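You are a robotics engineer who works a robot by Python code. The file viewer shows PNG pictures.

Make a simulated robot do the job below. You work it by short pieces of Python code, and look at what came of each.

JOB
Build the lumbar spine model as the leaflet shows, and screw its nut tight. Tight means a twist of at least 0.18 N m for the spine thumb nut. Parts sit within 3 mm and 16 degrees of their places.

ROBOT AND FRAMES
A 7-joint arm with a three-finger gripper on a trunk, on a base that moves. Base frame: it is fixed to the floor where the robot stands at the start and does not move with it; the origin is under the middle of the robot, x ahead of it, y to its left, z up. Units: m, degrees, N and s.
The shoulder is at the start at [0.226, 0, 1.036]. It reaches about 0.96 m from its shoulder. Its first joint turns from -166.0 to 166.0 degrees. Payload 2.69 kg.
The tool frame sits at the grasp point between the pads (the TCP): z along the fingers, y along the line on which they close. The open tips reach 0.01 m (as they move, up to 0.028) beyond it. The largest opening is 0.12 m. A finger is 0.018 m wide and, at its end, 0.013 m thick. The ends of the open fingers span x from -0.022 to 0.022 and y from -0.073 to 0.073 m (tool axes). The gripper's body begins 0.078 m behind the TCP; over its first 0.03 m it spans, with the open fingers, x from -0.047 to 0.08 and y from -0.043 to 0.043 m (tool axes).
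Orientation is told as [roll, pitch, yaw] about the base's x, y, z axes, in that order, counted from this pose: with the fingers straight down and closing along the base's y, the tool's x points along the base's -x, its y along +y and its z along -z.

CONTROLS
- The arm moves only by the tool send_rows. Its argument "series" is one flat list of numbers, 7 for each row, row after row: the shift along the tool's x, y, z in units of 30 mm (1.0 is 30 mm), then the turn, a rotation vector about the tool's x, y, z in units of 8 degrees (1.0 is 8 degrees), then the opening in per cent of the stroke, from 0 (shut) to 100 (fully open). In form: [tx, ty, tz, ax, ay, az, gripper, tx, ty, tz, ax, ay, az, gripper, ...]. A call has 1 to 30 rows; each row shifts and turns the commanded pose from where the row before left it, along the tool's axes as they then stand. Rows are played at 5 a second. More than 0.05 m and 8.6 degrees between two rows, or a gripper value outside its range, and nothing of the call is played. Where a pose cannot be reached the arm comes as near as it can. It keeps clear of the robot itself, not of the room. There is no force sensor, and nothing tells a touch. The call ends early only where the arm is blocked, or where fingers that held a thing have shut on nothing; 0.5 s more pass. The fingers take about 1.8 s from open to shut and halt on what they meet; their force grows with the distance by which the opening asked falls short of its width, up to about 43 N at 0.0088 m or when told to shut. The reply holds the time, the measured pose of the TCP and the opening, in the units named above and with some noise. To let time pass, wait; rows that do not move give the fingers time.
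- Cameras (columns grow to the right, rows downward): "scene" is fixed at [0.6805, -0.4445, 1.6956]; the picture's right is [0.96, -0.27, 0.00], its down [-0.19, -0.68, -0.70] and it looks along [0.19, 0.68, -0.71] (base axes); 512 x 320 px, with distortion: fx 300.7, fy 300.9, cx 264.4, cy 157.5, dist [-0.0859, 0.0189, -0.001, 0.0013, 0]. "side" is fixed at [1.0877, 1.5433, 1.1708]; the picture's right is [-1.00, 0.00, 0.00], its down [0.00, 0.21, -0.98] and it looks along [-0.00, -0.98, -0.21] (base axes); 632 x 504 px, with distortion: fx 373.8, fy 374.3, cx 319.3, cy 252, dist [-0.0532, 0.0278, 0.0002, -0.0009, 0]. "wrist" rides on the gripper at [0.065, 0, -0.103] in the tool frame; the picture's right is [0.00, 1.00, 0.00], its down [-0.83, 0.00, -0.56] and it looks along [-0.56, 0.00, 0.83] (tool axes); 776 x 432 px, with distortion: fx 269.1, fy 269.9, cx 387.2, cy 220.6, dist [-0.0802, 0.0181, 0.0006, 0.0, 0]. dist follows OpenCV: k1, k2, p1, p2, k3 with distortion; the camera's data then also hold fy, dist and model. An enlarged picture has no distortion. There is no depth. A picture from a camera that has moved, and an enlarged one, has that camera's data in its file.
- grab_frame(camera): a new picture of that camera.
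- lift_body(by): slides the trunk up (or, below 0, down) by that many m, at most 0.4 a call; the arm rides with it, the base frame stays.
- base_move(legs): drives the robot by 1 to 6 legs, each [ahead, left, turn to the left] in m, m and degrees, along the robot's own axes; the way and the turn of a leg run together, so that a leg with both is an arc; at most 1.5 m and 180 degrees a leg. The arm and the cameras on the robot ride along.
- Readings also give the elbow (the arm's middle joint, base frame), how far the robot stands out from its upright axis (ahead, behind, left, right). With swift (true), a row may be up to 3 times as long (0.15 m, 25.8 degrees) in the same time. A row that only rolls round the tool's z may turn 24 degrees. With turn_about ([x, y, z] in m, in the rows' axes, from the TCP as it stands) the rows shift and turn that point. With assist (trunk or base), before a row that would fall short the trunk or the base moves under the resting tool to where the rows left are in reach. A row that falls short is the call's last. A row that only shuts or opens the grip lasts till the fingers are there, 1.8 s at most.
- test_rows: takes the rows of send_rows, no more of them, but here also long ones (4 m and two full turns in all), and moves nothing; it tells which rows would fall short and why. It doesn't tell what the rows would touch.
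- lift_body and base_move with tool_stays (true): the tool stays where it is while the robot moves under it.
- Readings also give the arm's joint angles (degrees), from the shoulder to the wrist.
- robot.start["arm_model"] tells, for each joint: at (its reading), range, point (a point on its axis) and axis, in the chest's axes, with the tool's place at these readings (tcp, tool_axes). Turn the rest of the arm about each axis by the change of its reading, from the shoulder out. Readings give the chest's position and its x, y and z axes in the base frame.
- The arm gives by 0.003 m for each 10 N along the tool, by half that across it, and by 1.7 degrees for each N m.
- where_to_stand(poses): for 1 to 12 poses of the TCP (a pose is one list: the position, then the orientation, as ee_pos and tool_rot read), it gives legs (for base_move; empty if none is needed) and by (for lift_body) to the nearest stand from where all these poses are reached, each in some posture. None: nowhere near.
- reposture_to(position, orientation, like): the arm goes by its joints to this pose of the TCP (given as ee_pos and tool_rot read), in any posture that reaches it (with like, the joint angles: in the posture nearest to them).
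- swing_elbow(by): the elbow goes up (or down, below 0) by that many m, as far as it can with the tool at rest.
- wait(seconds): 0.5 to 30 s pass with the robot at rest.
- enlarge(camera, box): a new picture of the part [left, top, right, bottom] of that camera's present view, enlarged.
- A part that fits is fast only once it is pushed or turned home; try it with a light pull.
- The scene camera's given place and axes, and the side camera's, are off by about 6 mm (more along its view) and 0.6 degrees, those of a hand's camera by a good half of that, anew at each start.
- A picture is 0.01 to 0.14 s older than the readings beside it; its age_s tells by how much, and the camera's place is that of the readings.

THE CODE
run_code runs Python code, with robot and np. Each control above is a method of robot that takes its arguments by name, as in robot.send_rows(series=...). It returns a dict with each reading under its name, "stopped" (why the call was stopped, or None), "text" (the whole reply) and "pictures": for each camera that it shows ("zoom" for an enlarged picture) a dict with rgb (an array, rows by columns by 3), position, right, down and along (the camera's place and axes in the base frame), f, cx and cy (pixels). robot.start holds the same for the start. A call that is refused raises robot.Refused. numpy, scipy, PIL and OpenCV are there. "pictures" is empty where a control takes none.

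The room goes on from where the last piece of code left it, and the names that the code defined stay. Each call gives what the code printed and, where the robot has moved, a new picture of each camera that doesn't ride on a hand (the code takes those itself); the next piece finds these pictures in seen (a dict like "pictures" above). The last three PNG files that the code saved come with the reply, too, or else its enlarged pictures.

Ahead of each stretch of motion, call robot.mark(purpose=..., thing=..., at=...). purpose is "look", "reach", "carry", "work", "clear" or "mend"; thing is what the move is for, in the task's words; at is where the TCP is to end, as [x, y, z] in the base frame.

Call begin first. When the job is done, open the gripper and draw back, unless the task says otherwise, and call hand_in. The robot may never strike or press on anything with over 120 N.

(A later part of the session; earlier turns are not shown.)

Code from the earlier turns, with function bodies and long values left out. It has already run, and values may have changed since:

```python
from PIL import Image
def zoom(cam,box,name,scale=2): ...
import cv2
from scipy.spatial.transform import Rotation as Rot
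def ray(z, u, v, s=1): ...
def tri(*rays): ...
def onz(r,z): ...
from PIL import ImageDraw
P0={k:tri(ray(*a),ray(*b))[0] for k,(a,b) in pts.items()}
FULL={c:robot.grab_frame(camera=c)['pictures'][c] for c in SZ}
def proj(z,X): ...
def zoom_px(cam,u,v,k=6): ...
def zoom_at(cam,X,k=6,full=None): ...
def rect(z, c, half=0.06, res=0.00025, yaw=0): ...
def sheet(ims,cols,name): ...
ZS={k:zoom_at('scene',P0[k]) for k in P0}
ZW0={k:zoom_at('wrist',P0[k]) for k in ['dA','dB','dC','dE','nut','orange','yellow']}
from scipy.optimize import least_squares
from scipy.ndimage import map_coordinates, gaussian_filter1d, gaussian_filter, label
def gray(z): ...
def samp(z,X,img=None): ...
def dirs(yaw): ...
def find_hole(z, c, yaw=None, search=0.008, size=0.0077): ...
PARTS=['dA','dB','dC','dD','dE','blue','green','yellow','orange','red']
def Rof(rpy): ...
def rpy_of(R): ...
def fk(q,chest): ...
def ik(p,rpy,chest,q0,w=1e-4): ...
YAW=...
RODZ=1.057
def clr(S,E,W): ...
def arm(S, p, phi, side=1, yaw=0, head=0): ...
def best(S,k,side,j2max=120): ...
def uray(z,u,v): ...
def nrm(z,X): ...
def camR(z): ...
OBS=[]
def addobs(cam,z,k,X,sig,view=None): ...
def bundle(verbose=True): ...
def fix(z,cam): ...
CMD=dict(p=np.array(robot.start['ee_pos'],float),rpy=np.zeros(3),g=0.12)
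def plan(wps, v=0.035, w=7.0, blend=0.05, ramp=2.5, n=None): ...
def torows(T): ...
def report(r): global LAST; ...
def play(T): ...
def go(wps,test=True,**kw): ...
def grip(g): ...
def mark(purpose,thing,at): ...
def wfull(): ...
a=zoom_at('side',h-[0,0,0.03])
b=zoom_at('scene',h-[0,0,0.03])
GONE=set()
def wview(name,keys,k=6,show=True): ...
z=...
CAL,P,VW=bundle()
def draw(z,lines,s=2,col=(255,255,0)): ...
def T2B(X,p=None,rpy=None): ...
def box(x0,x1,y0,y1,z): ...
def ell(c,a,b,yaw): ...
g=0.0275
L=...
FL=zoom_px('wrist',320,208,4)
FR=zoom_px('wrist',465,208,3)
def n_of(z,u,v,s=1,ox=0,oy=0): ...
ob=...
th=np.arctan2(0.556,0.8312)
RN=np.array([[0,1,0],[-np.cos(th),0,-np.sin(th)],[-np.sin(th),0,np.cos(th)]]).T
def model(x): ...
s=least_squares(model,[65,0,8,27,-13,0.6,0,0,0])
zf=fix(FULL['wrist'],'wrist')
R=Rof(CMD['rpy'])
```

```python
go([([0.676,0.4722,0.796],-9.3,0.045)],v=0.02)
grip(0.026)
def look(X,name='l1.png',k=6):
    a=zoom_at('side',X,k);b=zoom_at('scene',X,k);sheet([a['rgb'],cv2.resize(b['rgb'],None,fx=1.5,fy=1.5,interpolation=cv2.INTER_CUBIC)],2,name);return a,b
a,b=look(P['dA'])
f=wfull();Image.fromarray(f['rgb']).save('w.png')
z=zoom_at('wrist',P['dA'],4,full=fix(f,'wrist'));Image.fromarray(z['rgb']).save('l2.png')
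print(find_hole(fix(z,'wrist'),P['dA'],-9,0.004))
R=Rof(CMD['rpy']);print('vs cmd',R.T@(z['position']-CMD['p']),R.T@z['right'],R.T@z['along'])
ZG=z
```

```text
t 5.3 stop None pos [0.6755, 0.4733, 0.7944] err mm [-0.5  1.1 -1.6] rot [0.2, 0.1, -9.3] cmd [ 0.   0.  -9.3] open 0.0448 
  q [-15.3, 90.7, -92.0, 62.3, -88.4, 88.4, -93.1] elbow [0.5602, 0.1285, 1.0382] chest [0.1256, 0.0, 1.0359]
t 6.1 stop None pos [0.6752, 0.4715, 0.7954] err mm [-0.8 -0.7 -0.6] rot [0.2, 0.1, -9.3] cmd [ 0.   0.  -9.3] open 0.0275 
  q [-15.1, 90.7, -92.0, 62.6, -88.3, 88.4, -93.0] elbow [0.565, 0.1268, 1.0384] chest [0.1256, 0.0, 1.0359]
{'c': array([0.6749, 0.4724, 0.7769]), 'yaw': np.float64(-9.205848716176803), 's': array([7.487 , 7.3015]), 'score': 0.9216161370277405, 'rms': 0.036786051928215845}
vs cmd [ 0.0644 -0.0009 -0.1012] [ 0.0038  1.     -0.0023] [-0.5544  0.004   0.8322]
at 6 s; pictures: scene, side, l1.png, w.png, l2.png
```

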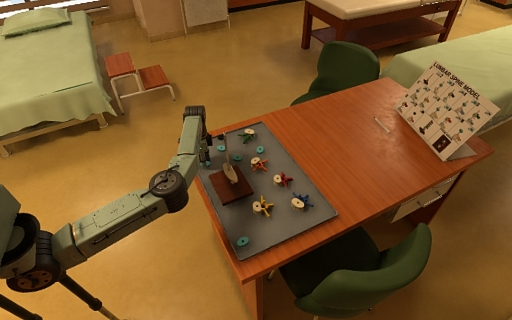

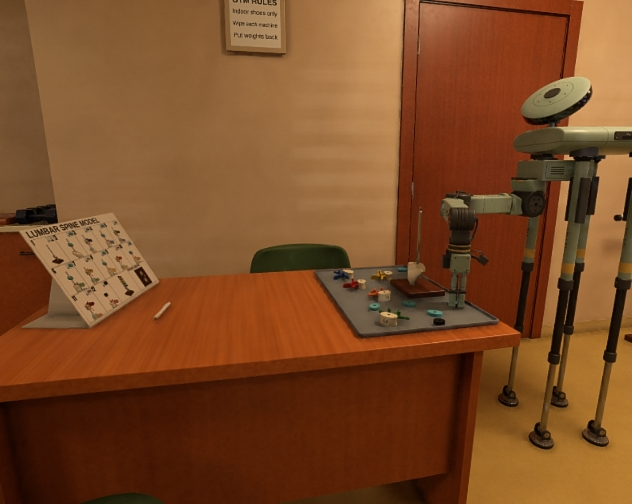

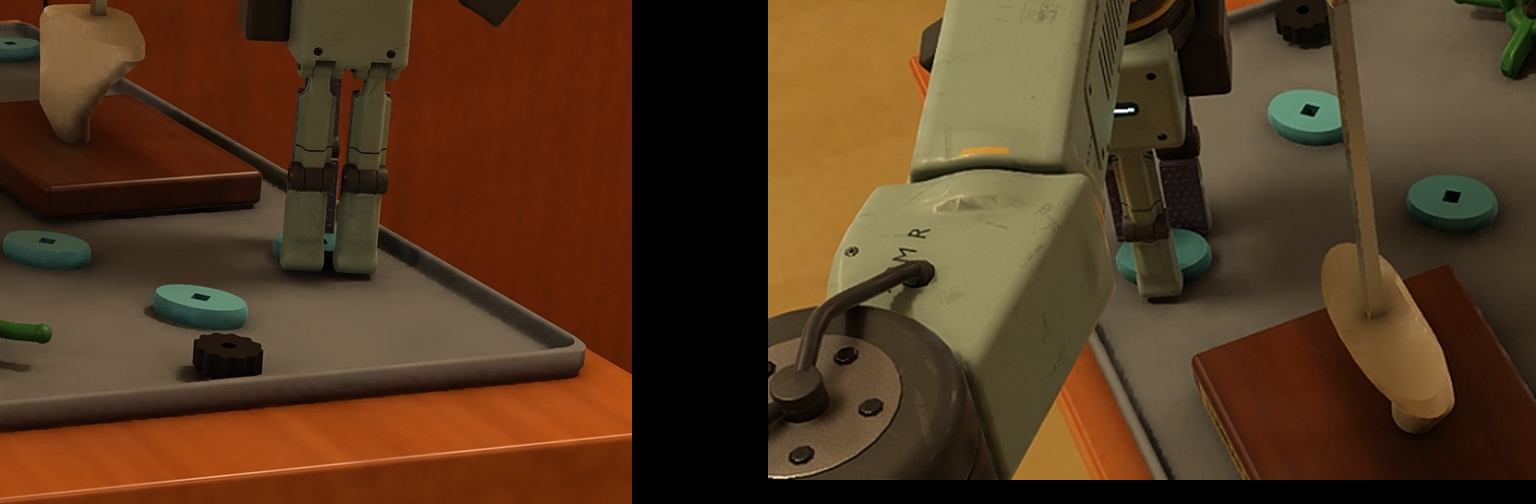

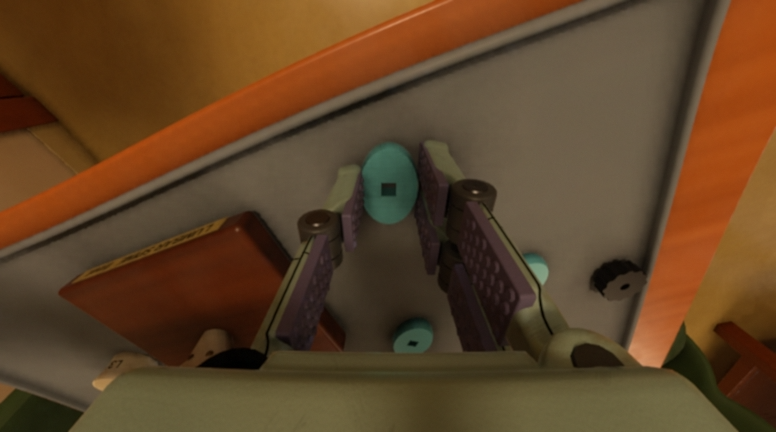

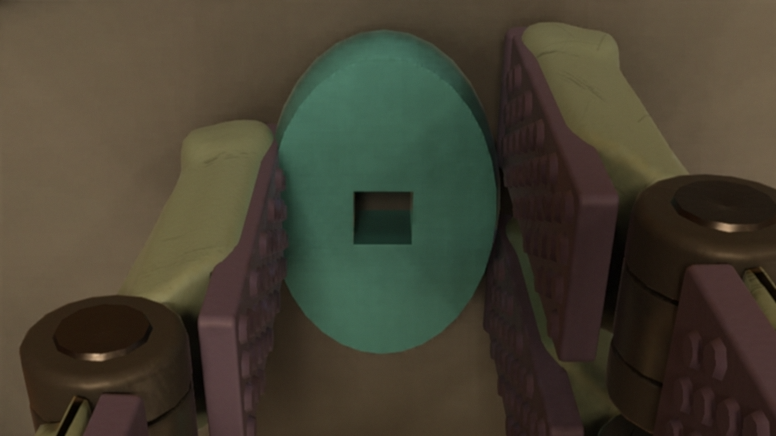

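```python
ROD=P['tip'][:2].copy();rodpts=np.array([[*ROD,z] for z in np.linspace(0.87,RODZ,12)])
print(PARTS+['nut'])
for S in [(0.46,0.12),(0.46,0.16),(0.47,0.16),(0.48,0.19),(0.5,0.23),(0.44,0.1)]:
    S=np.r_[S,1.036];o=[arm(S,[*P[k][:2],0.797],0,1,YAW[k]) for k in PARTS+['nut']]
    print(S[:2],' '.join('--' if a is None else '%d/%d/%d'%(a['c']*1000,a['q'][3],a['q'][6]) for a in o), arm(S,[*ROD,1.11],0,1,11.5)['q'].round(),arm(S,[*ROD,0.985],0,1,11.5)['q'].round())
def pathclr(T,S=None,phis=(-12,0,12)):
    S=np.array(LAST['chest position'])+0.1*np.array(LAST['chest axes'][0]) if S is None else S
    return [int(1000*min(arm(S,t[:3],ph)['c'] for ph in phis)) for t in T]
T=plan([([0.676,0.4722,0.84],None,None),([0.676,0.46,0.98],-45,None),([0.70,0.405,1.09],-78.5,None)],blend=0.06)
print(len(T),robot.test_rows(series=torows(T))['text'],pathclr(T))
```

```text
['dA', 'dB', 'dC', 'dD', 'dE', 'blue', 'green', 'yellow', 'orange', 'red', 'nut']
[0.46 0.12] -47/121/-51 2/98/-41 21/103/-55 76/80/13 204/143/-134 225/99/-157 -1/60/25 105/128/-105 64/100/-36 134/100/-106 1/82/-2 [ 27. 112. -55. 109.  nan 112. -95.] [ 29. 103. -66. 123.  nan 103. -92.]
[0.46 0.16] -47/127/-51 6/105/-40 20/109/-56 77/86/13 204/142/-143 224/99/-161 11/70/27 105/129/-110 62/104/-37 131/103/-109 7/90/0 [ 34. 112. -53. 112.  nan 112. -99.] [ 37. 102. -64. 126.  nan 102. -96.]
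[0.47 0.16] -45/128/-49 12/106/-38 23/111/-54 82/88/15 204/143/-142 224/101/-160 20/72/29 105/131/-109 65/106/-35 132/105/-107 13/92/1 [ 34. 112. -52. 114.  nan 112. -97.] [ 37. 102. -63. 128.  nan 102. -94.]
[0.48 0.19] -42/134/-48 18/112/-37 25/116/-54 86/95/16 204/143/-149 223/103/-163 35/80/32 105/133/-113 65/111/-35 131/109/-109 23/99/3 [ 40. 112. -50. 117.  nan 112. -99.] [ 43. 102. -61. 132.  nan 102. -96.]
[0.5  0.23] -35/142/-45 30/121/-33 28/124/-52 93/103/18 204/143/-158 207/107/-166 44/91/36 105/136/-118 65/119/-35 130/114/-110 28/109/7 [  49.  111.  -45.  121.   nan  111. -101.] [ 51. 102. -58. 137.  nan 102. -99.]
[0.44 0.1 ] -42/116/-55 -11/91/-45 14/97/-59 62/71/9 204/140/-132 225/94/-158 -24/48/19 105/124/-104 59/93/-38 132/94/-107 -19/74/-7 [ 23. 112. -58. 104.  nan 112. -97.] [ 26. 103. -68. 118.  nan 103. -94.]
14 every row is in reach [56, 57, 58, 63, 72, 83, 95, 108, 121, 135, 149, 162, 171, 176]
at 6 s; pictures: scene, side
```

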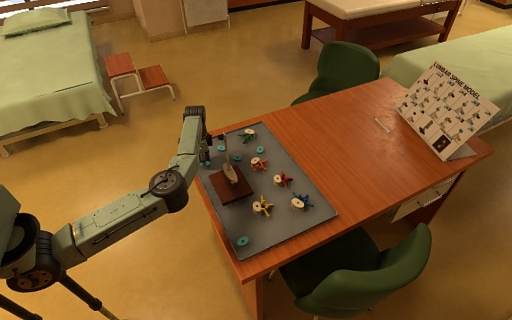

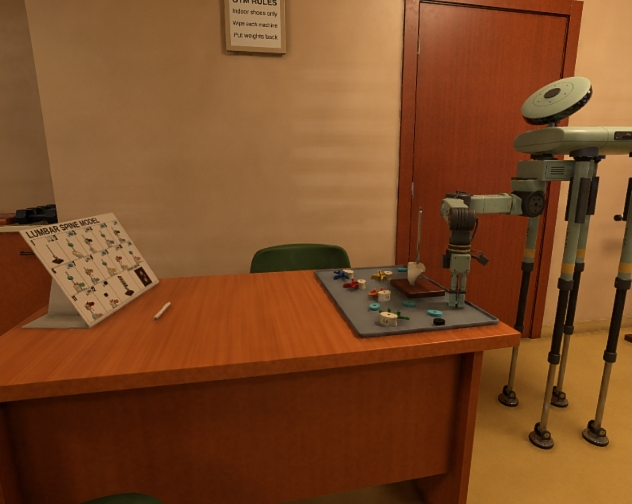

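```python
GONE.add('dA')
mark('carry','first disc',[*ROD,0.99])
play(T)
r=robot.base_move(legs=[[0.26,0.21,0]],tool_stays=True);report(r);print(r['text'])
a,b=look(P['tip']+[-0.02,0.03,0.0])
f=wfull();Image.fromarray(f['rgb']).save('w.png')
R=Rof(CMD['rpy']);print('vs cmd',R.T@(f['position']-CMD['p']),R.T@f['right'],R.T@f['along'])
```

```text
t 9.3 stop None pos [0.6982, 0.4055, 1.0901] err mm [-1.8  0.5  0.1] rot [0.0, 0.1, -78.4] cmd [  0.    0.  -78.5] open 0.0275 
  q [-14.0, 114.6, -83.7, 48.2, -74.8, 110.6, -35.1] elbow [0.5301, 0.1135, 1.1897] chest [0.1256, 0.0, 1.0359]
t 16.7 stop None pos [0.6983, 0.4056, 1.0885] err mm [-1.7  0.6 -1.5] rot [0.0, 0.0, -78.8] cmd [  0.    0.  -78.5] open 0.0275 
  q [29.9, 113.7, -50.3, 122.7, -47.1, 106.0, 6.2] elbow [0.7724, 0.0755, 1.2007] chest [0.3845, 0.2112, 1.0367]
time_s: 16.7
ee_pos: [0.6983, 0.4056, 1.0885]
tool_rot: [0.0, 0.0, -78.8]
opening: 0.0275
joint angles: [29.9, 113.7, -50.3, 122.7, -47.1, 106.0, 6.2]
elbow: [0.7724, 0.0755, 1.2007]
trunk travel left (down, up): [-0.614, -0.001]
robot x, y, heading: [0.2607, 0.2173, -0.3]
stands out: [0.593, 0.306, 0.306, 0.306]
chest position: [0.3845, 0.2112, 1.0367]
chest axes: [[1.0, -0.0061, -0.0002], [0.0061, 1.0, 0.0], [0.0002, 0.0, 1.0]]
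vs cmd [ 0.0653 -0.0009 -0.1011] [0.0001 1.     0.0003] [-0.5547 -0.0002  0.8321]
at 17 s; pictures: scene, side, l1.png, w.png
```

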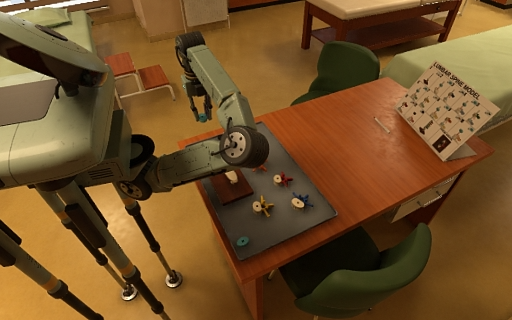

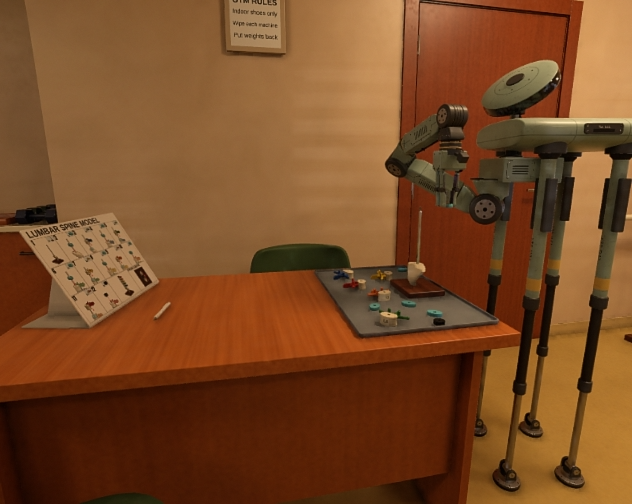

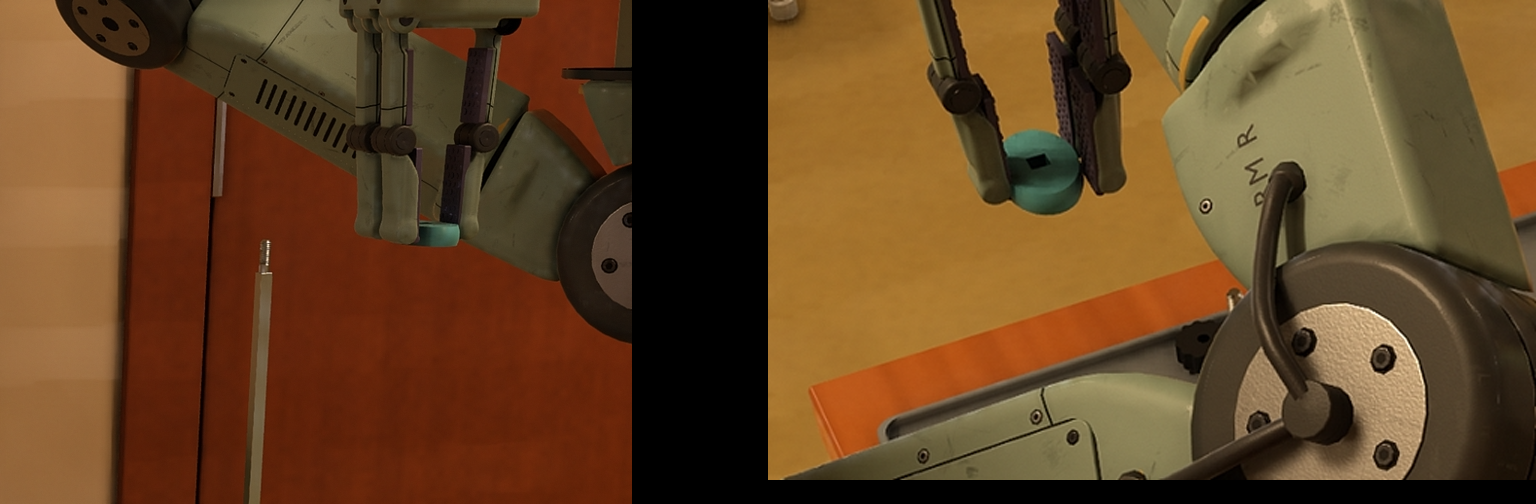

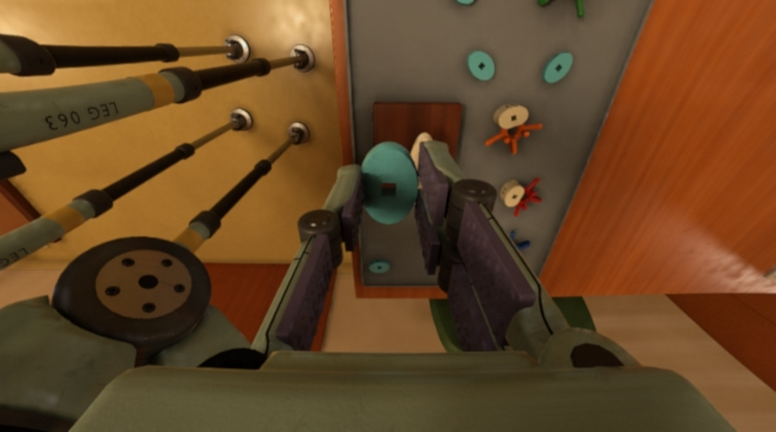

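```python
def nominal(z):
    R=Rof(CMD['rpy']);o=dict(z);o['given']=(z['position'],camR(z));o['position']=CMD['p']+R@np.array([0.065,0,-0.103]);o['right'],o['down'],o['along']=(R@RN).T;return o
def wfull():
    FULL['wrist']=nominal(robot.grab_frame(camera='wrist')['pictures']['wrist']);return FULL['wrist']
def fixw(z,view=None):
    o=fix(z,'wrist')
    if view is not None:
        v=VW[view] if isinstance(view,str) else view
        o['position']=o['position']+v[:3];o['right'],o['down'],o['along']=(Rot.from_rotvec(v[3:]).as_matrix()@camR(o)).T
    return o
def wz(X,k=6): return nominal(zoom_at('wrist',X,k,full=fixw(nominal(FULL['wrist']))))
YOBS={k:[] for k in PARTS}
def wview(name,keys,k=6,show=False):
    f=wfull();ims=[]
    for key in keys:
        z=wz(P[key],k);zf=fixw(z)
        hh=find_hole(zf,P[key],YAW[key],0.004)
        ok=hh['score']>0.88 and hh['rms']<0.08 and abs(hh['s']-7.55).max()<0.35
        print(key,ok,((hh['c']-P[key])*1000).round(2),round(hh['yaw'],2),hh['s'].round(2),round(hh['score'],2),round(hh['rms'],3))
        if ok:
            OBS.append(dict(cam='wrist',p=np.array(z['position']),R=camR(z),k=key,n=nrm(zf,hh['c']),sig=2e-4*(1+np.sum(nrm(zf,hh['c'])**2)),view=name));YOBS[key].append((name,hh['yaw']))
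        ims.append(rect(zf,hh['c'],0.03,0.00015))
    if show: sheet(ims,3,'wv.png')
import inspect
def bundle(verbose=True):
    keys=sorted({o['k'] for o in OBS});views=sorted({o['view'] for o in OBS if o['view']});cams=['scene','side','wrist']
    def unpack(x):
        return {c:x[6*i:6*i+6] for i,c in enumerate(cams)},{k:P0[k]+x[18+3*i:21+3*i] for i,k in enumerate(keys)},{v:x[18+3*len(keys)+6*i:][:6] for i,v in enumerate(views)}
    def f(x):
        C,P,V=unpack(x);r=[]
        RC={c:Rot.from_rotvec(C[c][3:]).as_matrix() for c in cams};RV={v:Rot.from_rotvec(V[v][3:]).as_matrix() for v in views}
        for o in OBS:
            p=o['p']+o['R']@C[o['cam']][:3];R=o['R']@RC[o['cam']]
            if o['view']: p=p+V[o['view']][:3];R=RV[o['view']]@R
            X=R.T@(P[o['k']]-p);r+=list((X[:2]/X[2]-o['n'])/o['sig'])
        for c in cams:
            s=0.55 if c=='wrist' else 1
            r+=list(C[c][:3]/(s*np.array([.004,.004,.007])))+list(C[c][3:]/(s*np.radians(.4)))
        r+=list(((RN@C['wrist'][:3])-[-0.0015,-0.002,0.001])/[0.0006,0.0004,0.001])
        for v in views: r+=list(V[v][:3]/0.001)+list(V[v][3:]/np.radians(0.2 if v in('v0','v1') else 0.12))
        for g in (PARTS[:5],PARTS[5:]):
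            zs=np.array([P[k][2] for k in g]);r+=list((zs-zs.mean())/(0.00005 if g[0]=='dA' else 0.0005))
        r+=list((P['tip']-P['rodbase'])[:2]/0.0001)+list((P['tip']-P['shoulder'])[:2]/0.00005)
        return np.array(r)
    s=least_squares(f,np.zeros(18+3*len(keys)+6*len(views)),x_scale=1e-3)
    C,P,V=unpack(s.x);sd=np.sqrt(np.diag(np.linalg.inv(s.jac.T@s.jac)))
    if verbose:
        e=s.fun[:2*len(OBS)].reshape(-1,2);print('rms',np.sqrt((e**2).mean()),[(o['cam'],o['view'],o['k'],ee.round(1)) for o,ee in zip(OBS,e) if abs(ee).max()>2])
        for i,c in enumerate(cams): print(c,C[c][:3]*1000,np.degrees(C[c][3:]),'sd',sd[6*i:6*i+3]*1000)
        for i,k in enumerate(keys): print(k,P[k],(sd[18+3*i:21+3*i]*1000).round(1))
        for v in views: print(v,V[v][:3]*1000,np.degrees(V[v][3:]))
    return C,P,V
wview('v2',['dC','dD','dE','orange','red'])
ZB2=wz(np.array([0.74,0.40,0.788]),4)
ZH2=wz(T2B([0,0,0.0186]),4)
CAL,P,VW=bundle()
e1,e2=dirs(-78.5)
go([(np.r_[P['tip'][:2],1.091]-0.033*e1,None,None)],v=0.025)
wview('v3',['dB','dC','dD','dE','orange','red','yellow','blue','green'])
Image.fromarray(FULL['wrist']['rgb']).save('w.png')
a,b=look(P['tip'])
ZT3=wz(P['tip']-0.015*e1,3);Image.fromarray(ZT3['rgb']).resize((1552,864),Image.BICUBIC).save('l2.png')
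```

```text
dC True [ 4.35 -0.03  0.  ] -27.58 [7.54 7.58] 0.96 0.011
dD True [4.4  0.04 0.  ] -114.07 [7.63 7.54] 0.98 0.013
dE True [ 4.56 -0.25  0.  ] 17.98 [7.34 7.32] 0.95 0.042
orange True [ 4.32 -0.01  0.  ] -58.45 [7.57 7.63] 0.97 0.015
red True [ 4.77 -0.2   0.  ] -3.43 [7.54 7.56] 0.95 0.018
rms 0.295811653262377 []
scene [-3.763   0.6918  0.5073] [ 0.2126  0.0853 -0.196 ] sd [2.1807 1.9848 2.64  ]
side [-1.1561  1.7538 -3.8916] [-0.1342 -0.1852  0.1559] sd [2.5456 1.5206 3.1479]
wrist [-2.0029  0.9909  1.7312] [-0.0937  0.1203 -0.1297] sd [0.3771 0.6693 0.8262]
blue [0.9805 0.1624 0.7916] [1.4 1.2 1.4]
dA [0.6765 0.4719 0.7755] [0.8 0.8 1.4]
dB [0.7613 0.5494 0.7755] [0.9 1.  1.4]
dC [0.817  0.4702 0.7755] [1.  1.  1.4]
dD [0.925  0.4938 0.7755] [1.2 1.1 1.4]
dE [0.7493 0.0716 0.7755] [1.2 1.2 1.4]
green [0.904  0.6066 0.7915] [1.2 1.2 1.4]
nut [0.7706 0.6209 0.7808] [1.  1.2 1.4]
orange [0.8838 0.4167 0.7915] [1.1 1.  1.4]
red [0.944  0.2957 0.7916] [1.3 1.1 1.4]
rodbase [0.7582 0.326  0.8606] [1.  1.  1.4]
shoulder [0.7582 0.3261 1.0348] [1.  1.  1.3]
tip [0.7582 0.3261 1.053 ] [1.  1.  1.3]
yellow [0.8313 0.1882 0.7915] [1.2 1.1 1.4]
v0 [ 0.0537  0.0599 -0.1116] [ 0.0385 -0.0556  0.0108]
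v1 [ 0.8116  0.142  -0.0015] [ 0.1112 -0.0432  0.1197]
v2 [-0.7052 -0.3443  0.2411] [-0.0082  0.0467  0.0049]
t 18.4 stop None pos [0.7504, 0.3591, 1.0887] err mm [-1.2  0.7 -2.3] rot [0.0, 0.1, -78.8] cmd [  0.    0.  -78.5] open 0.0275 
  q [38.8, 110.8, -50.9, 120.5, -50.2, 109.1, -5.4] elbow [0.759, 0.0257, 1.186] chest [0.3844, 0.2112, 1.037]
dB False [-3.89  4.53  0.  ] -38.61 [6.95 5.98] 0.0 0.56
dC True [ 1.33 -0.44  0.  ] -27.72 [7.58 7.59] 0.96 0.011
dD True [ 1.34 -0.46  0.  ] -114.1 [7.63 7.54] 0.97 0.015
dE False [ 1.26 -0.64  0.  ] 17.69 [7.3  7.39] 0.82 0.077
orange True [ 1.25 -0.45  0.  ] -58.41 [7.56 7.59] 0.95 0.019
red True [ 1.27 -0.55  0.  ] -3.76 [7.53 7.61] 0.96 0.022
yellow False [ 1.44 -0.77  0.  ] 0.86 [7.87 7.6 ] 0.34 0.376
blue False [1.15 4.79 0.  ] 34.03 [7.74 7.15] 0.17 0.388
green False [-4.62  4.44  0.  ] -144.06 [6.3  7.82] 0.0 0.232
at 18 s; pictures: scene, side, w.png, l1.png, l2.png
```

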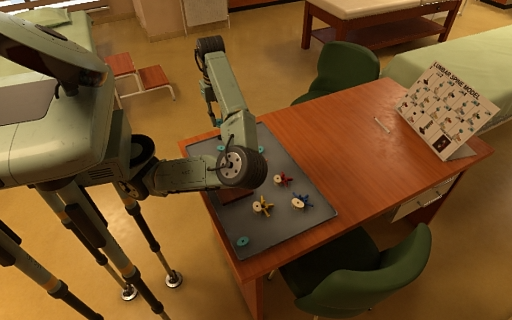

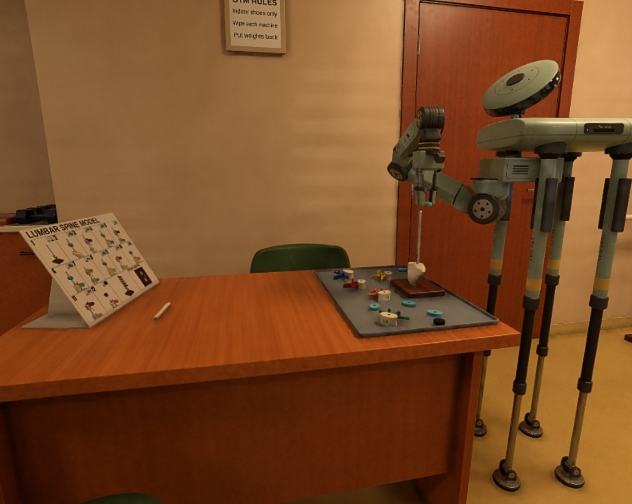

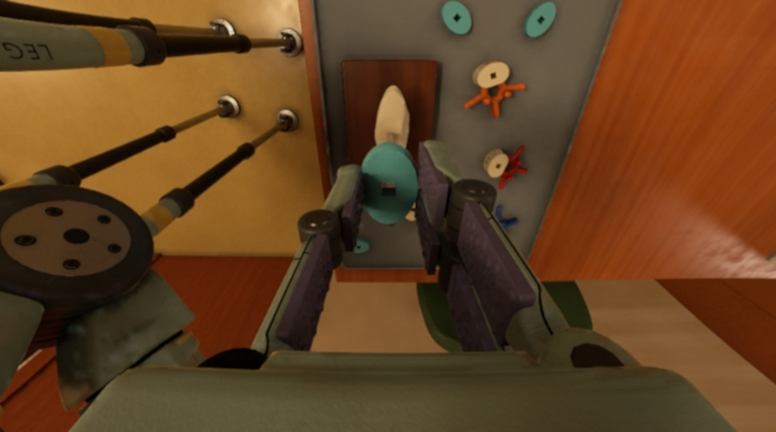

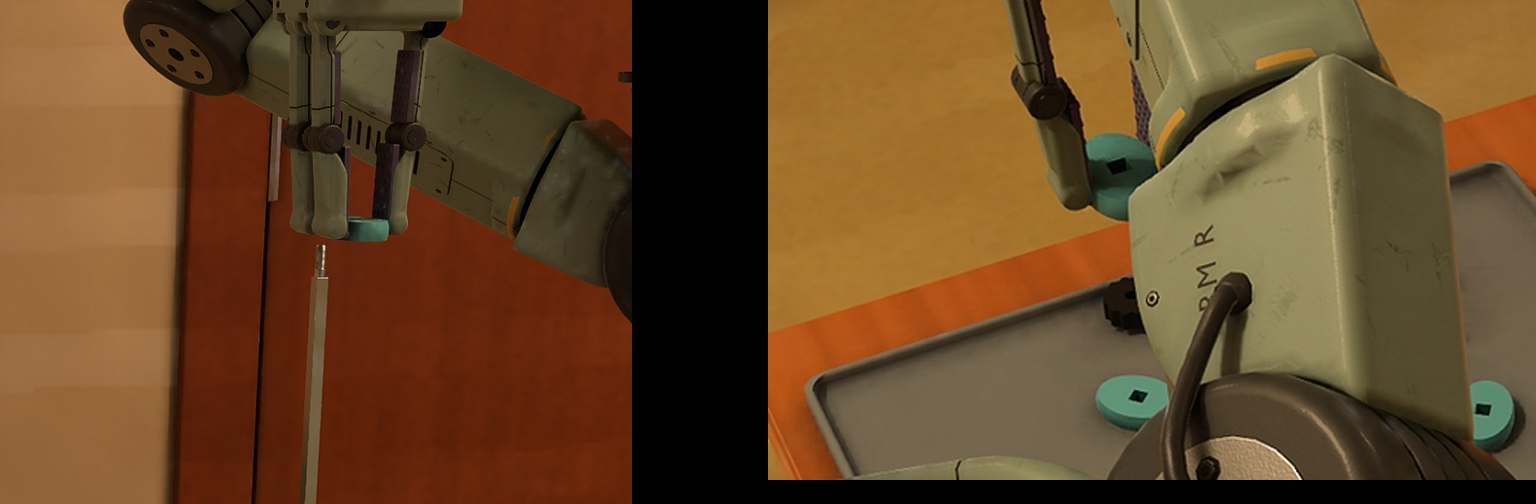

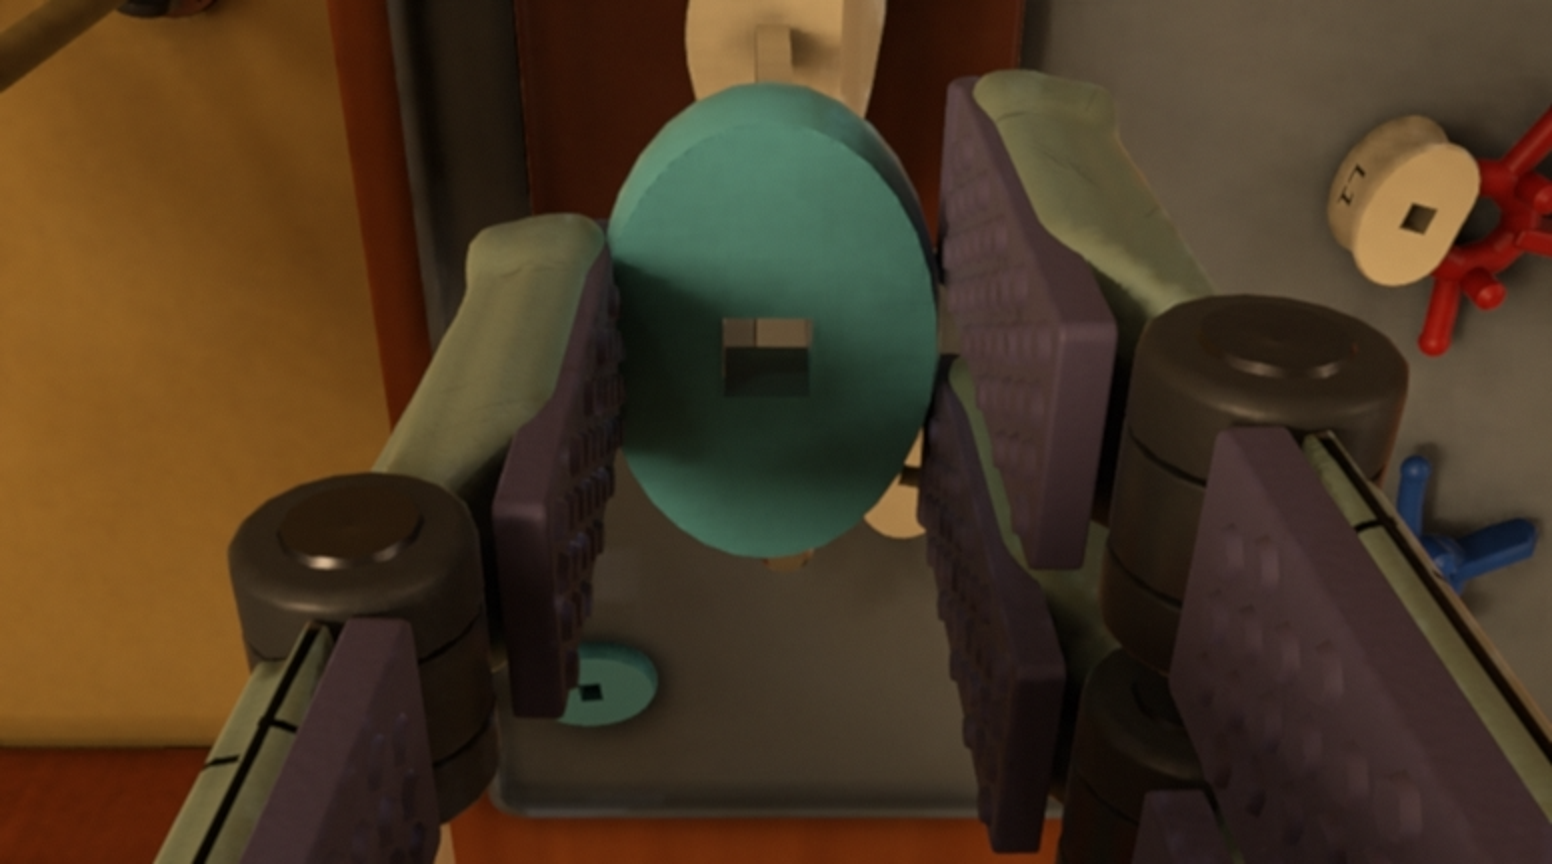

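```python
CAL,P,VW=bundle()
def edge_pts(z,C,N,rng=0.0008,n=65,sm=2.0):
    ds=np.linspace(-rng,rng,n);X=C[:,None]+N[:,None]*ds[None,:,None]
    G=np.sqrt(sum(gaussian_filter1d(samp(z,X,gaussian_filter(z['rgb'][...,c].astype(float),0.7)),sm,axis=1,order=1)**2 for c in range(3)))
    out=[];st=[]
    for g in G:
        i=g.argmax();w=np.clip(g-0.6*g[i],0,None);lab,_=label(w>0);w=w*(lab==lab[i]);out.append((w*ds).sum()/max(w.sum(),1e-12));st.append(g[i])
    return C+N*np.array(out)[:,None],np.array(st)
def fit_ell(z,c,yaw,a=.0212,b=.0149,rng=0.0006):
    x=np.r_[c[:2]*1000,a*1000,b*1000,yaw];t=np.linspace(0,2*np.pi,180,endpoint=False)[:,None]
    for it in range(3):
        e1,e2=dirs(x[4]);C=np.r_[x[:2]/1000,c[2]]+(x[2]*np.cos(t)*e1+x[3]*np.sin(t)*e2)/1000
        N=x[3]*np.cos(t)*e1+x[2]*np.sin(t)*e2;N/=np.linalg.norm(N,axis=1)[:,None]
        E,st=edge_pts(z,C,N,rng)
        def f(x):
            e1,e2=dirs(x[4]);D=E*1000-np.r_[x[:2],0];return (np.hypot(D@e1/x[2],D@e2/x[3])-1)*18
        s=least_squares(f,x,loss='cauchy',f_scale=0.05);x=s.x
    return x,np.median(abs(s.fun))
for k in('dC','dD'):
    z=fixw(wz(P[k]),'v3');print(k,fit_ell(z,P[k],YAW[k]))
ZH3=wz(T2B([0,0,0.0186]),4.5);zf=fixw(ZH3,'v3');sb=fix(b,'scene')
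c0=T2B([0,0,0.0195])
hs=find_hole(sb,c0,-78.5,0.004);print('scene',hs)
hw=find_hole(zf,c0,-78.5,0.004);print('wrist',hw)
x,e=fit_ell(zf,hw['c'],-78.5);print(x,e)
def rayto(z,X): d=np.array(X)-z['position'];return z['position'],d/np.linalg.norm(d)
cc,res=tri(rayto(sb,hs['c']),rayto(zf,np.r_[x[:2]/1000,c0[2]]));print(cc,res)
print(fit_ell(zf,cc,-78.5),find_hole(zf,cc,-78.5,0.002))
def sq(c,s,yaw):
    e1,e2=dirs(yaw);return [c+s/2*(i*e1+j*e2) for i,j in((1,1),(1,-1),(-1,-1),(-1,1),(1,1))]
def rodlines(xy=None,yaw=11.5,zt=None):
    xy=P['tip'][:2] if xy is None else xy;zt=P['tip'][2] if zt is None else zt
    A=sq(np.r_[xy,zt-0.0182],0.007,yaw);B=sq(np.r_[xy,zt-0.1924],0.007,yaw)
    return [A,B,ell(np.r_[xy,zt],.003,.003,0)]+[[A[i],B[i]] for i in range(4)]
L=[ell(cc,.0212,.0149,-78.5),ell(cc-[0,0,.01],.0212,.0149,-78.5),ell(cc-[0,0,.005],.0222,.0157,-78.5),sq(cc,.0076,-78.5)]+rodlines()
def crop_at(z,lines,X,half,s):
    u,v=proj(z,X)[0];im=draw(z,lines,s);return im.crop((int((u-half[0])*s),int((v-half[1])*s),int((u+half[0])*s),int((v+half[1])*s)))
crop_at(fix(a,'side'),L,P['tip']+[-.01,0,0],(70,55),9).save('l1.png')
ZT3b=wz(P['tip'],6);crop_at(fixw(ZT3b,'v3'),L,P['tip'],(120,90),4).save('l2.png')
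ZR3=wz(P['rodbase']+[0,0.01,0],4);draw(fixw(ZR3,'v3'),L,2).save('l3.png')
```

```text
rms 0.28343645605073403 []
scene [-3.5265  0.8819  0.1751] [ 0.2152  0.0884 -0.1951] sd [2.0766 1.9017 2.513 ]
side [-1.5436  1.8811 -4.1508] [-0.1332 -0.1829  0.1569] sd [2.483  1.4687 3.0488]
wrist [-2.042   1.0171  1.7393] [-0.0777  0.1061 -0.1496] sd [0.3732 0.6644 0.823 ]
blue [0.9808 0.1622 0.7914] [1.3 1.2 1.4]
dA [0.6767 0.4719 0.7753] [0.8 0.8 1.4]
dB [0.7616 0.5494 0.7753] [0.9 0.9 1.4]
dC [0.8173 0.4701 0.7753] [0.9 0.9 1.4]
dD [0.9253 0.4937 0.7753] [1.1 1.1 1.4]
dE [0.7496 0.0714 0.7753] [1.1 1.1 1.4]
green [0.9043 0.6066 0.7914] [1.1 1.2 1.4]
nut [0.7708 0.6209 0.7806] [1.  1.2 1.4]
orange [0.884  0.4167 0.7913] [1.  0.9 1.4]
red [0.9442 0.2955 0.7914] [1.2 1.  1.4]
rodbase [0.7584 0.3259 0.8605] [0.9 1.  1.3]
shoulder [0.7584 0.3259 1.0347] [0.9 1.  1.2]
tip [0.7584 0.3259 1.053 ] [0.9 1.  1.2]
yellow [0.8315 0.1881 0.7913] [1.1 1.  1.4]
v0 [ 0.0783  0.0225 -0.1328] [ 0.0596 -0.0688 -0.0025]
v1 [ 0.9846  0.1119 -0.0732] [ 0.135  -0.0535  0.11  ]
v2 [-0.4532 -0.4127  0.2426] [-0.0148  0.0246 -0.0049]
v3 [-0.4845  0.1458  0.1016] [0.0136 0.0474 0.0207]
dC (array([817.3023, 470.1061,  21.4007,  14.7708, -27.3883]), np.float64(0.03477832003183645))
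dD (array([ 925.2723,  493.6998,   21.362 ,   14.7646, -114.1017]), np.float64(0.02652241397769961))
scene {'c': array([0.7488, 0.3551, 1.0715]), 'yaw': np.float64(-80.1010207911102), 's': array([7.6417, 6.909 ]), 'score': 0.6873248219490051, 'rms': 0.1511906357561932}
wrist {'c': array([0.7504, 0.356 , 1.0715]), 'yaw': np.float64(-76.49450087597934), 's': array([8.1328, 7.3484]), 'score': 0.44837260246276855, 'rms': 0.2809001504580186}
[750.4849 356.0823  21.0124  15.0353 -78.6434] 0.2546836070382239
[0.7497 0.3559 1.071 ] [0.0008197797097726184, 0.0008197797097725233]
(array([749.7607, 355.7665,  21.3144,  15.2755, -78.5747]), np.float64(0.33146245512229866)) {'c': array([0.7505, 0.3558, 1.071 ]), 'yaw': np.float64(-77.00149763626648), 's': array([7.9627, 7.4047]), 'score': 0.45279285311698914, 'rms': 0.2939195770677236}
at 18 s; pictures: l1.png, l2.png, l3.png
```

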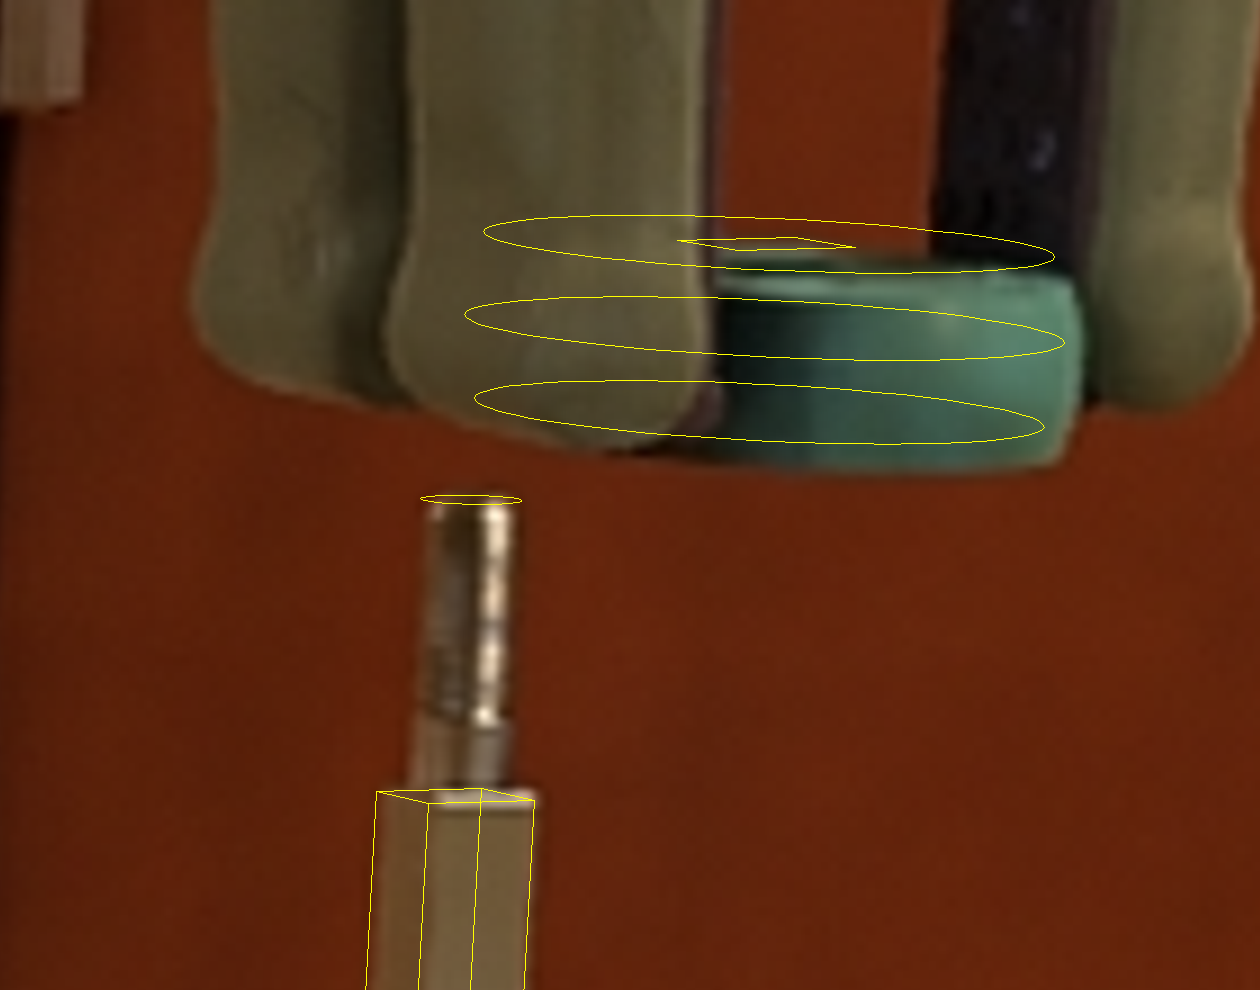

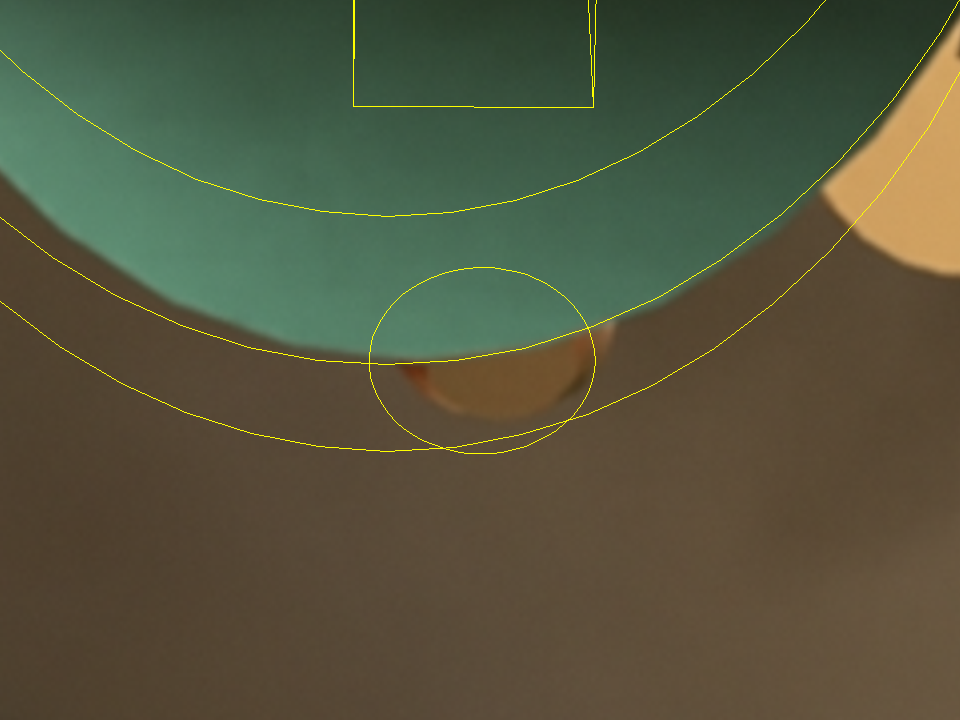

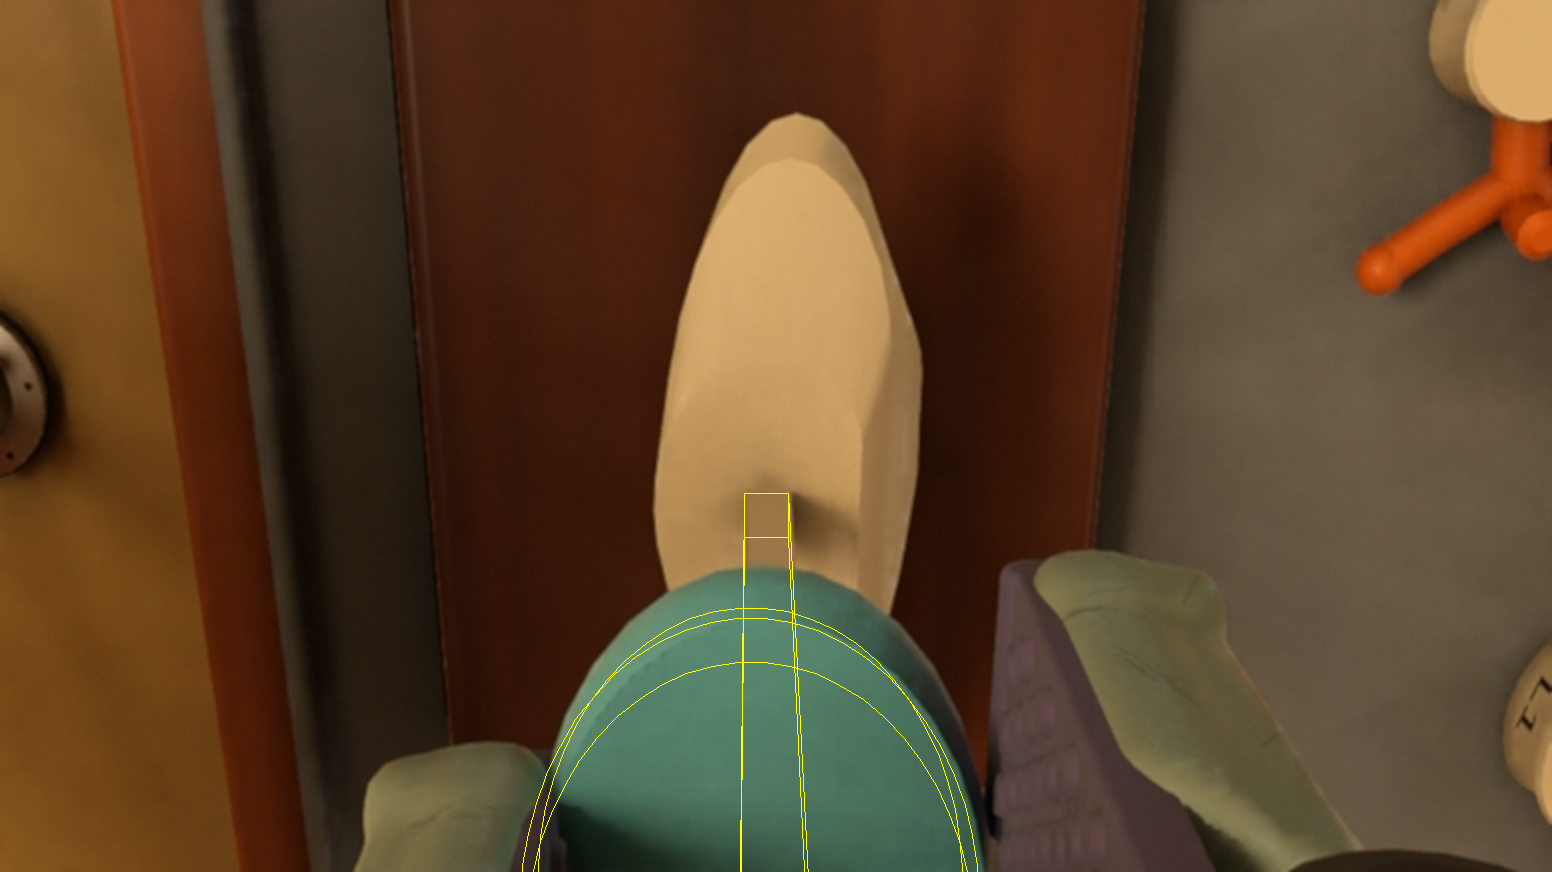

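```python
def hole_model(s=0.0076,n=10):
    C=[];N=[]
    for nx,ny in((1,0),(0,1),(-1,0),(0,-1)):
        for t in np.linspace(-.003,.003,n): C.append([nx*s/2-ny*t,ny*s/2+nx*t,0]);N.append([nx,ny,0])
    return np.array(C),np.array(N,float)
def disc_model(a=.02138,b=.01477):
    t=np.linspace(0,2*np.pi,120,endpoint=False)
    C=np.c_[a*np.cos(t),b*np.sin(t),0*t];N=np.c_[b*np.cos(t),a*np.sin(t),0*t];N/=np.linalg.norm(N,axis=1)[:,None]
    h=hole_model();return np.r_[C,h[0]],np.r_[N,h[1]]
def grads(z,s=1.5):
    im=np.sqrt(z['rgb'].astype(float)+10)
    return [(gaussian_filter(im[...,c],s,order=(0,1)),gaussian_filter(im[...,c],s,order=(1,0))) for c in range(3)]
def fit_face(z,M,c,yaw,search=0.004,free='xyw',dyaw=(0,),tilt=(0,0)):
    C0,N0=M;G=grads(z,2.5);best=None;c=np.array(c,float)
    def pose(x): R=Rot.from_euler('xyz',x[[4,5,3]],degrees=True).as_matrix();return C0@R.T+x[:3]/1000,N0@R.T
    x=np.r_[c*1000,yaw,tilt]
    if search:
        gs=np.arange(-search,search+1e-9,0.0002);D=np.array([[i,j,0] for i in gs for j in gs])
        for dy in dyaw:
            C,N=pose(x+[0,0,0,dy,0,0]);T=np.cross([0,0,1],N);t=proj(z,C+T*1e-4)-proj(z,C);n=np.c_[t[:,1],-t[:,0]];n/=np.linalg.norm(n,axis=1)[:,None]
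            uv=proj(z,(C[None]+D[:,None]).reshape(-1,3));co=[uv[:,1],uv[:,0]];nn=np.tile(n,(len(D),1))
            e=np.sqrt(sum((map_coordinates(gx,co,order=1)*nn[:,0]+map_coordinates(gy,co,order=1)*nn[:,1])**2 for gx,gy in G))
            sc=np.minimum(e,0.2).reshape(len(D),-1).mean(1)
            if best is None or sc.max()>best[0]: best=(sc.max(),D[sc.argmax()],dy)
        x[:3]+=best[1]*1000;x[3]+=best[2]
    idx=['xyzwrp'.index(ch) for ch in free]
    for rng in(0.0007,0.0004,0.0003,0.00025):
        C,N=pose(x);E,st=edge_pts(z,C,N,rng,41,2.0*0.0004/rng);uv=proj(z,E)
        T=np.cross([0,0,1],N);t=proj(z,C+T*1e-4)-proj(z,C);n=np.c_[t[:,1],-t[:,0]];n/=np.linalg.norm(n,axis=1)[:,None]
        H,W=z['rgb'].shape[:2];ok=(uv[:,0]>3)&(uv[:,0]<W-4)&(uv[:,1]>3)&(uv[:,1]<H-4)
        w=np.minimum(1,st/np.percentile(st[ok],30))*ok
        def f(v):
            y=x.copy();y[idx]=v;return ((proj(z,pose(y)[0])-uv)*n).sum(1)*w
        s=least_squares(f,x[idx],loss='cauchy',f_scale=0.4);x[idx]=s.x
    return dict(c=x[:3]/1000,yaw=round(float(x[3]),2),tilt=x[4:].round(2),med=round(float(np.median(abs(s.fun[ok]))),2))
DM=disc_model()
r1=fit_face(zf,DM,c0-[0,0,.002],-78.5);print(r1)
r2=fit_face(zf,DM,r1['c'],-78.5,0,'xyzw');print(r2)
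r3=fit_face(zf,DM,r1['c'],-78.5,0,'xyzwrp');print(r3)
cc=r2['c']
L=[ell(cc,.02138,.01477,-78.5),ell(cc-[0,0,.01],.02138,.01477,-78.5),ell(cc-[0,0,.005],.0225,.0155,-78.5),sq(cc,.0076,-78.5),sq(cc-[0,0,.01],.0076,-78.5)]+rodlines()
crop_at(fix(a,'side'),L,P['tip']+[-.01,0,0],(70,45),8).save('l1.png')
crop_at(zf,L,cc,(200,210),2).save('l2.png')
A=crop_at(sb,L[:4],cc,(40,40),9);B=crop_at(fix(ZS['tip'],'scene'),rodlines(),P['tip']-[0,0,.01],(40,40),9)
sheet([np.array(A),np.array(B)],2,'l3.png')
```

```text
{'c': array([0.7501, 0.3579, 1.0695]), 'yaw': -78.93, 'tilt': array([0., 0.]), 'med': 0.38}
{'c': array([0.75  , 0.358 , 1.0698]), 'yaw': -78.82, 'tilt': array([0., 0.]), 'med': 0.28}
{'c': array([0.75  , 0.3579, 1.0695]), 'yaw': -79.37, 'tilt': array([ 1.02, -0.33]), 'med': 0.26}
at 18 s; pictures: l1.png, l2.png, l3.png
```

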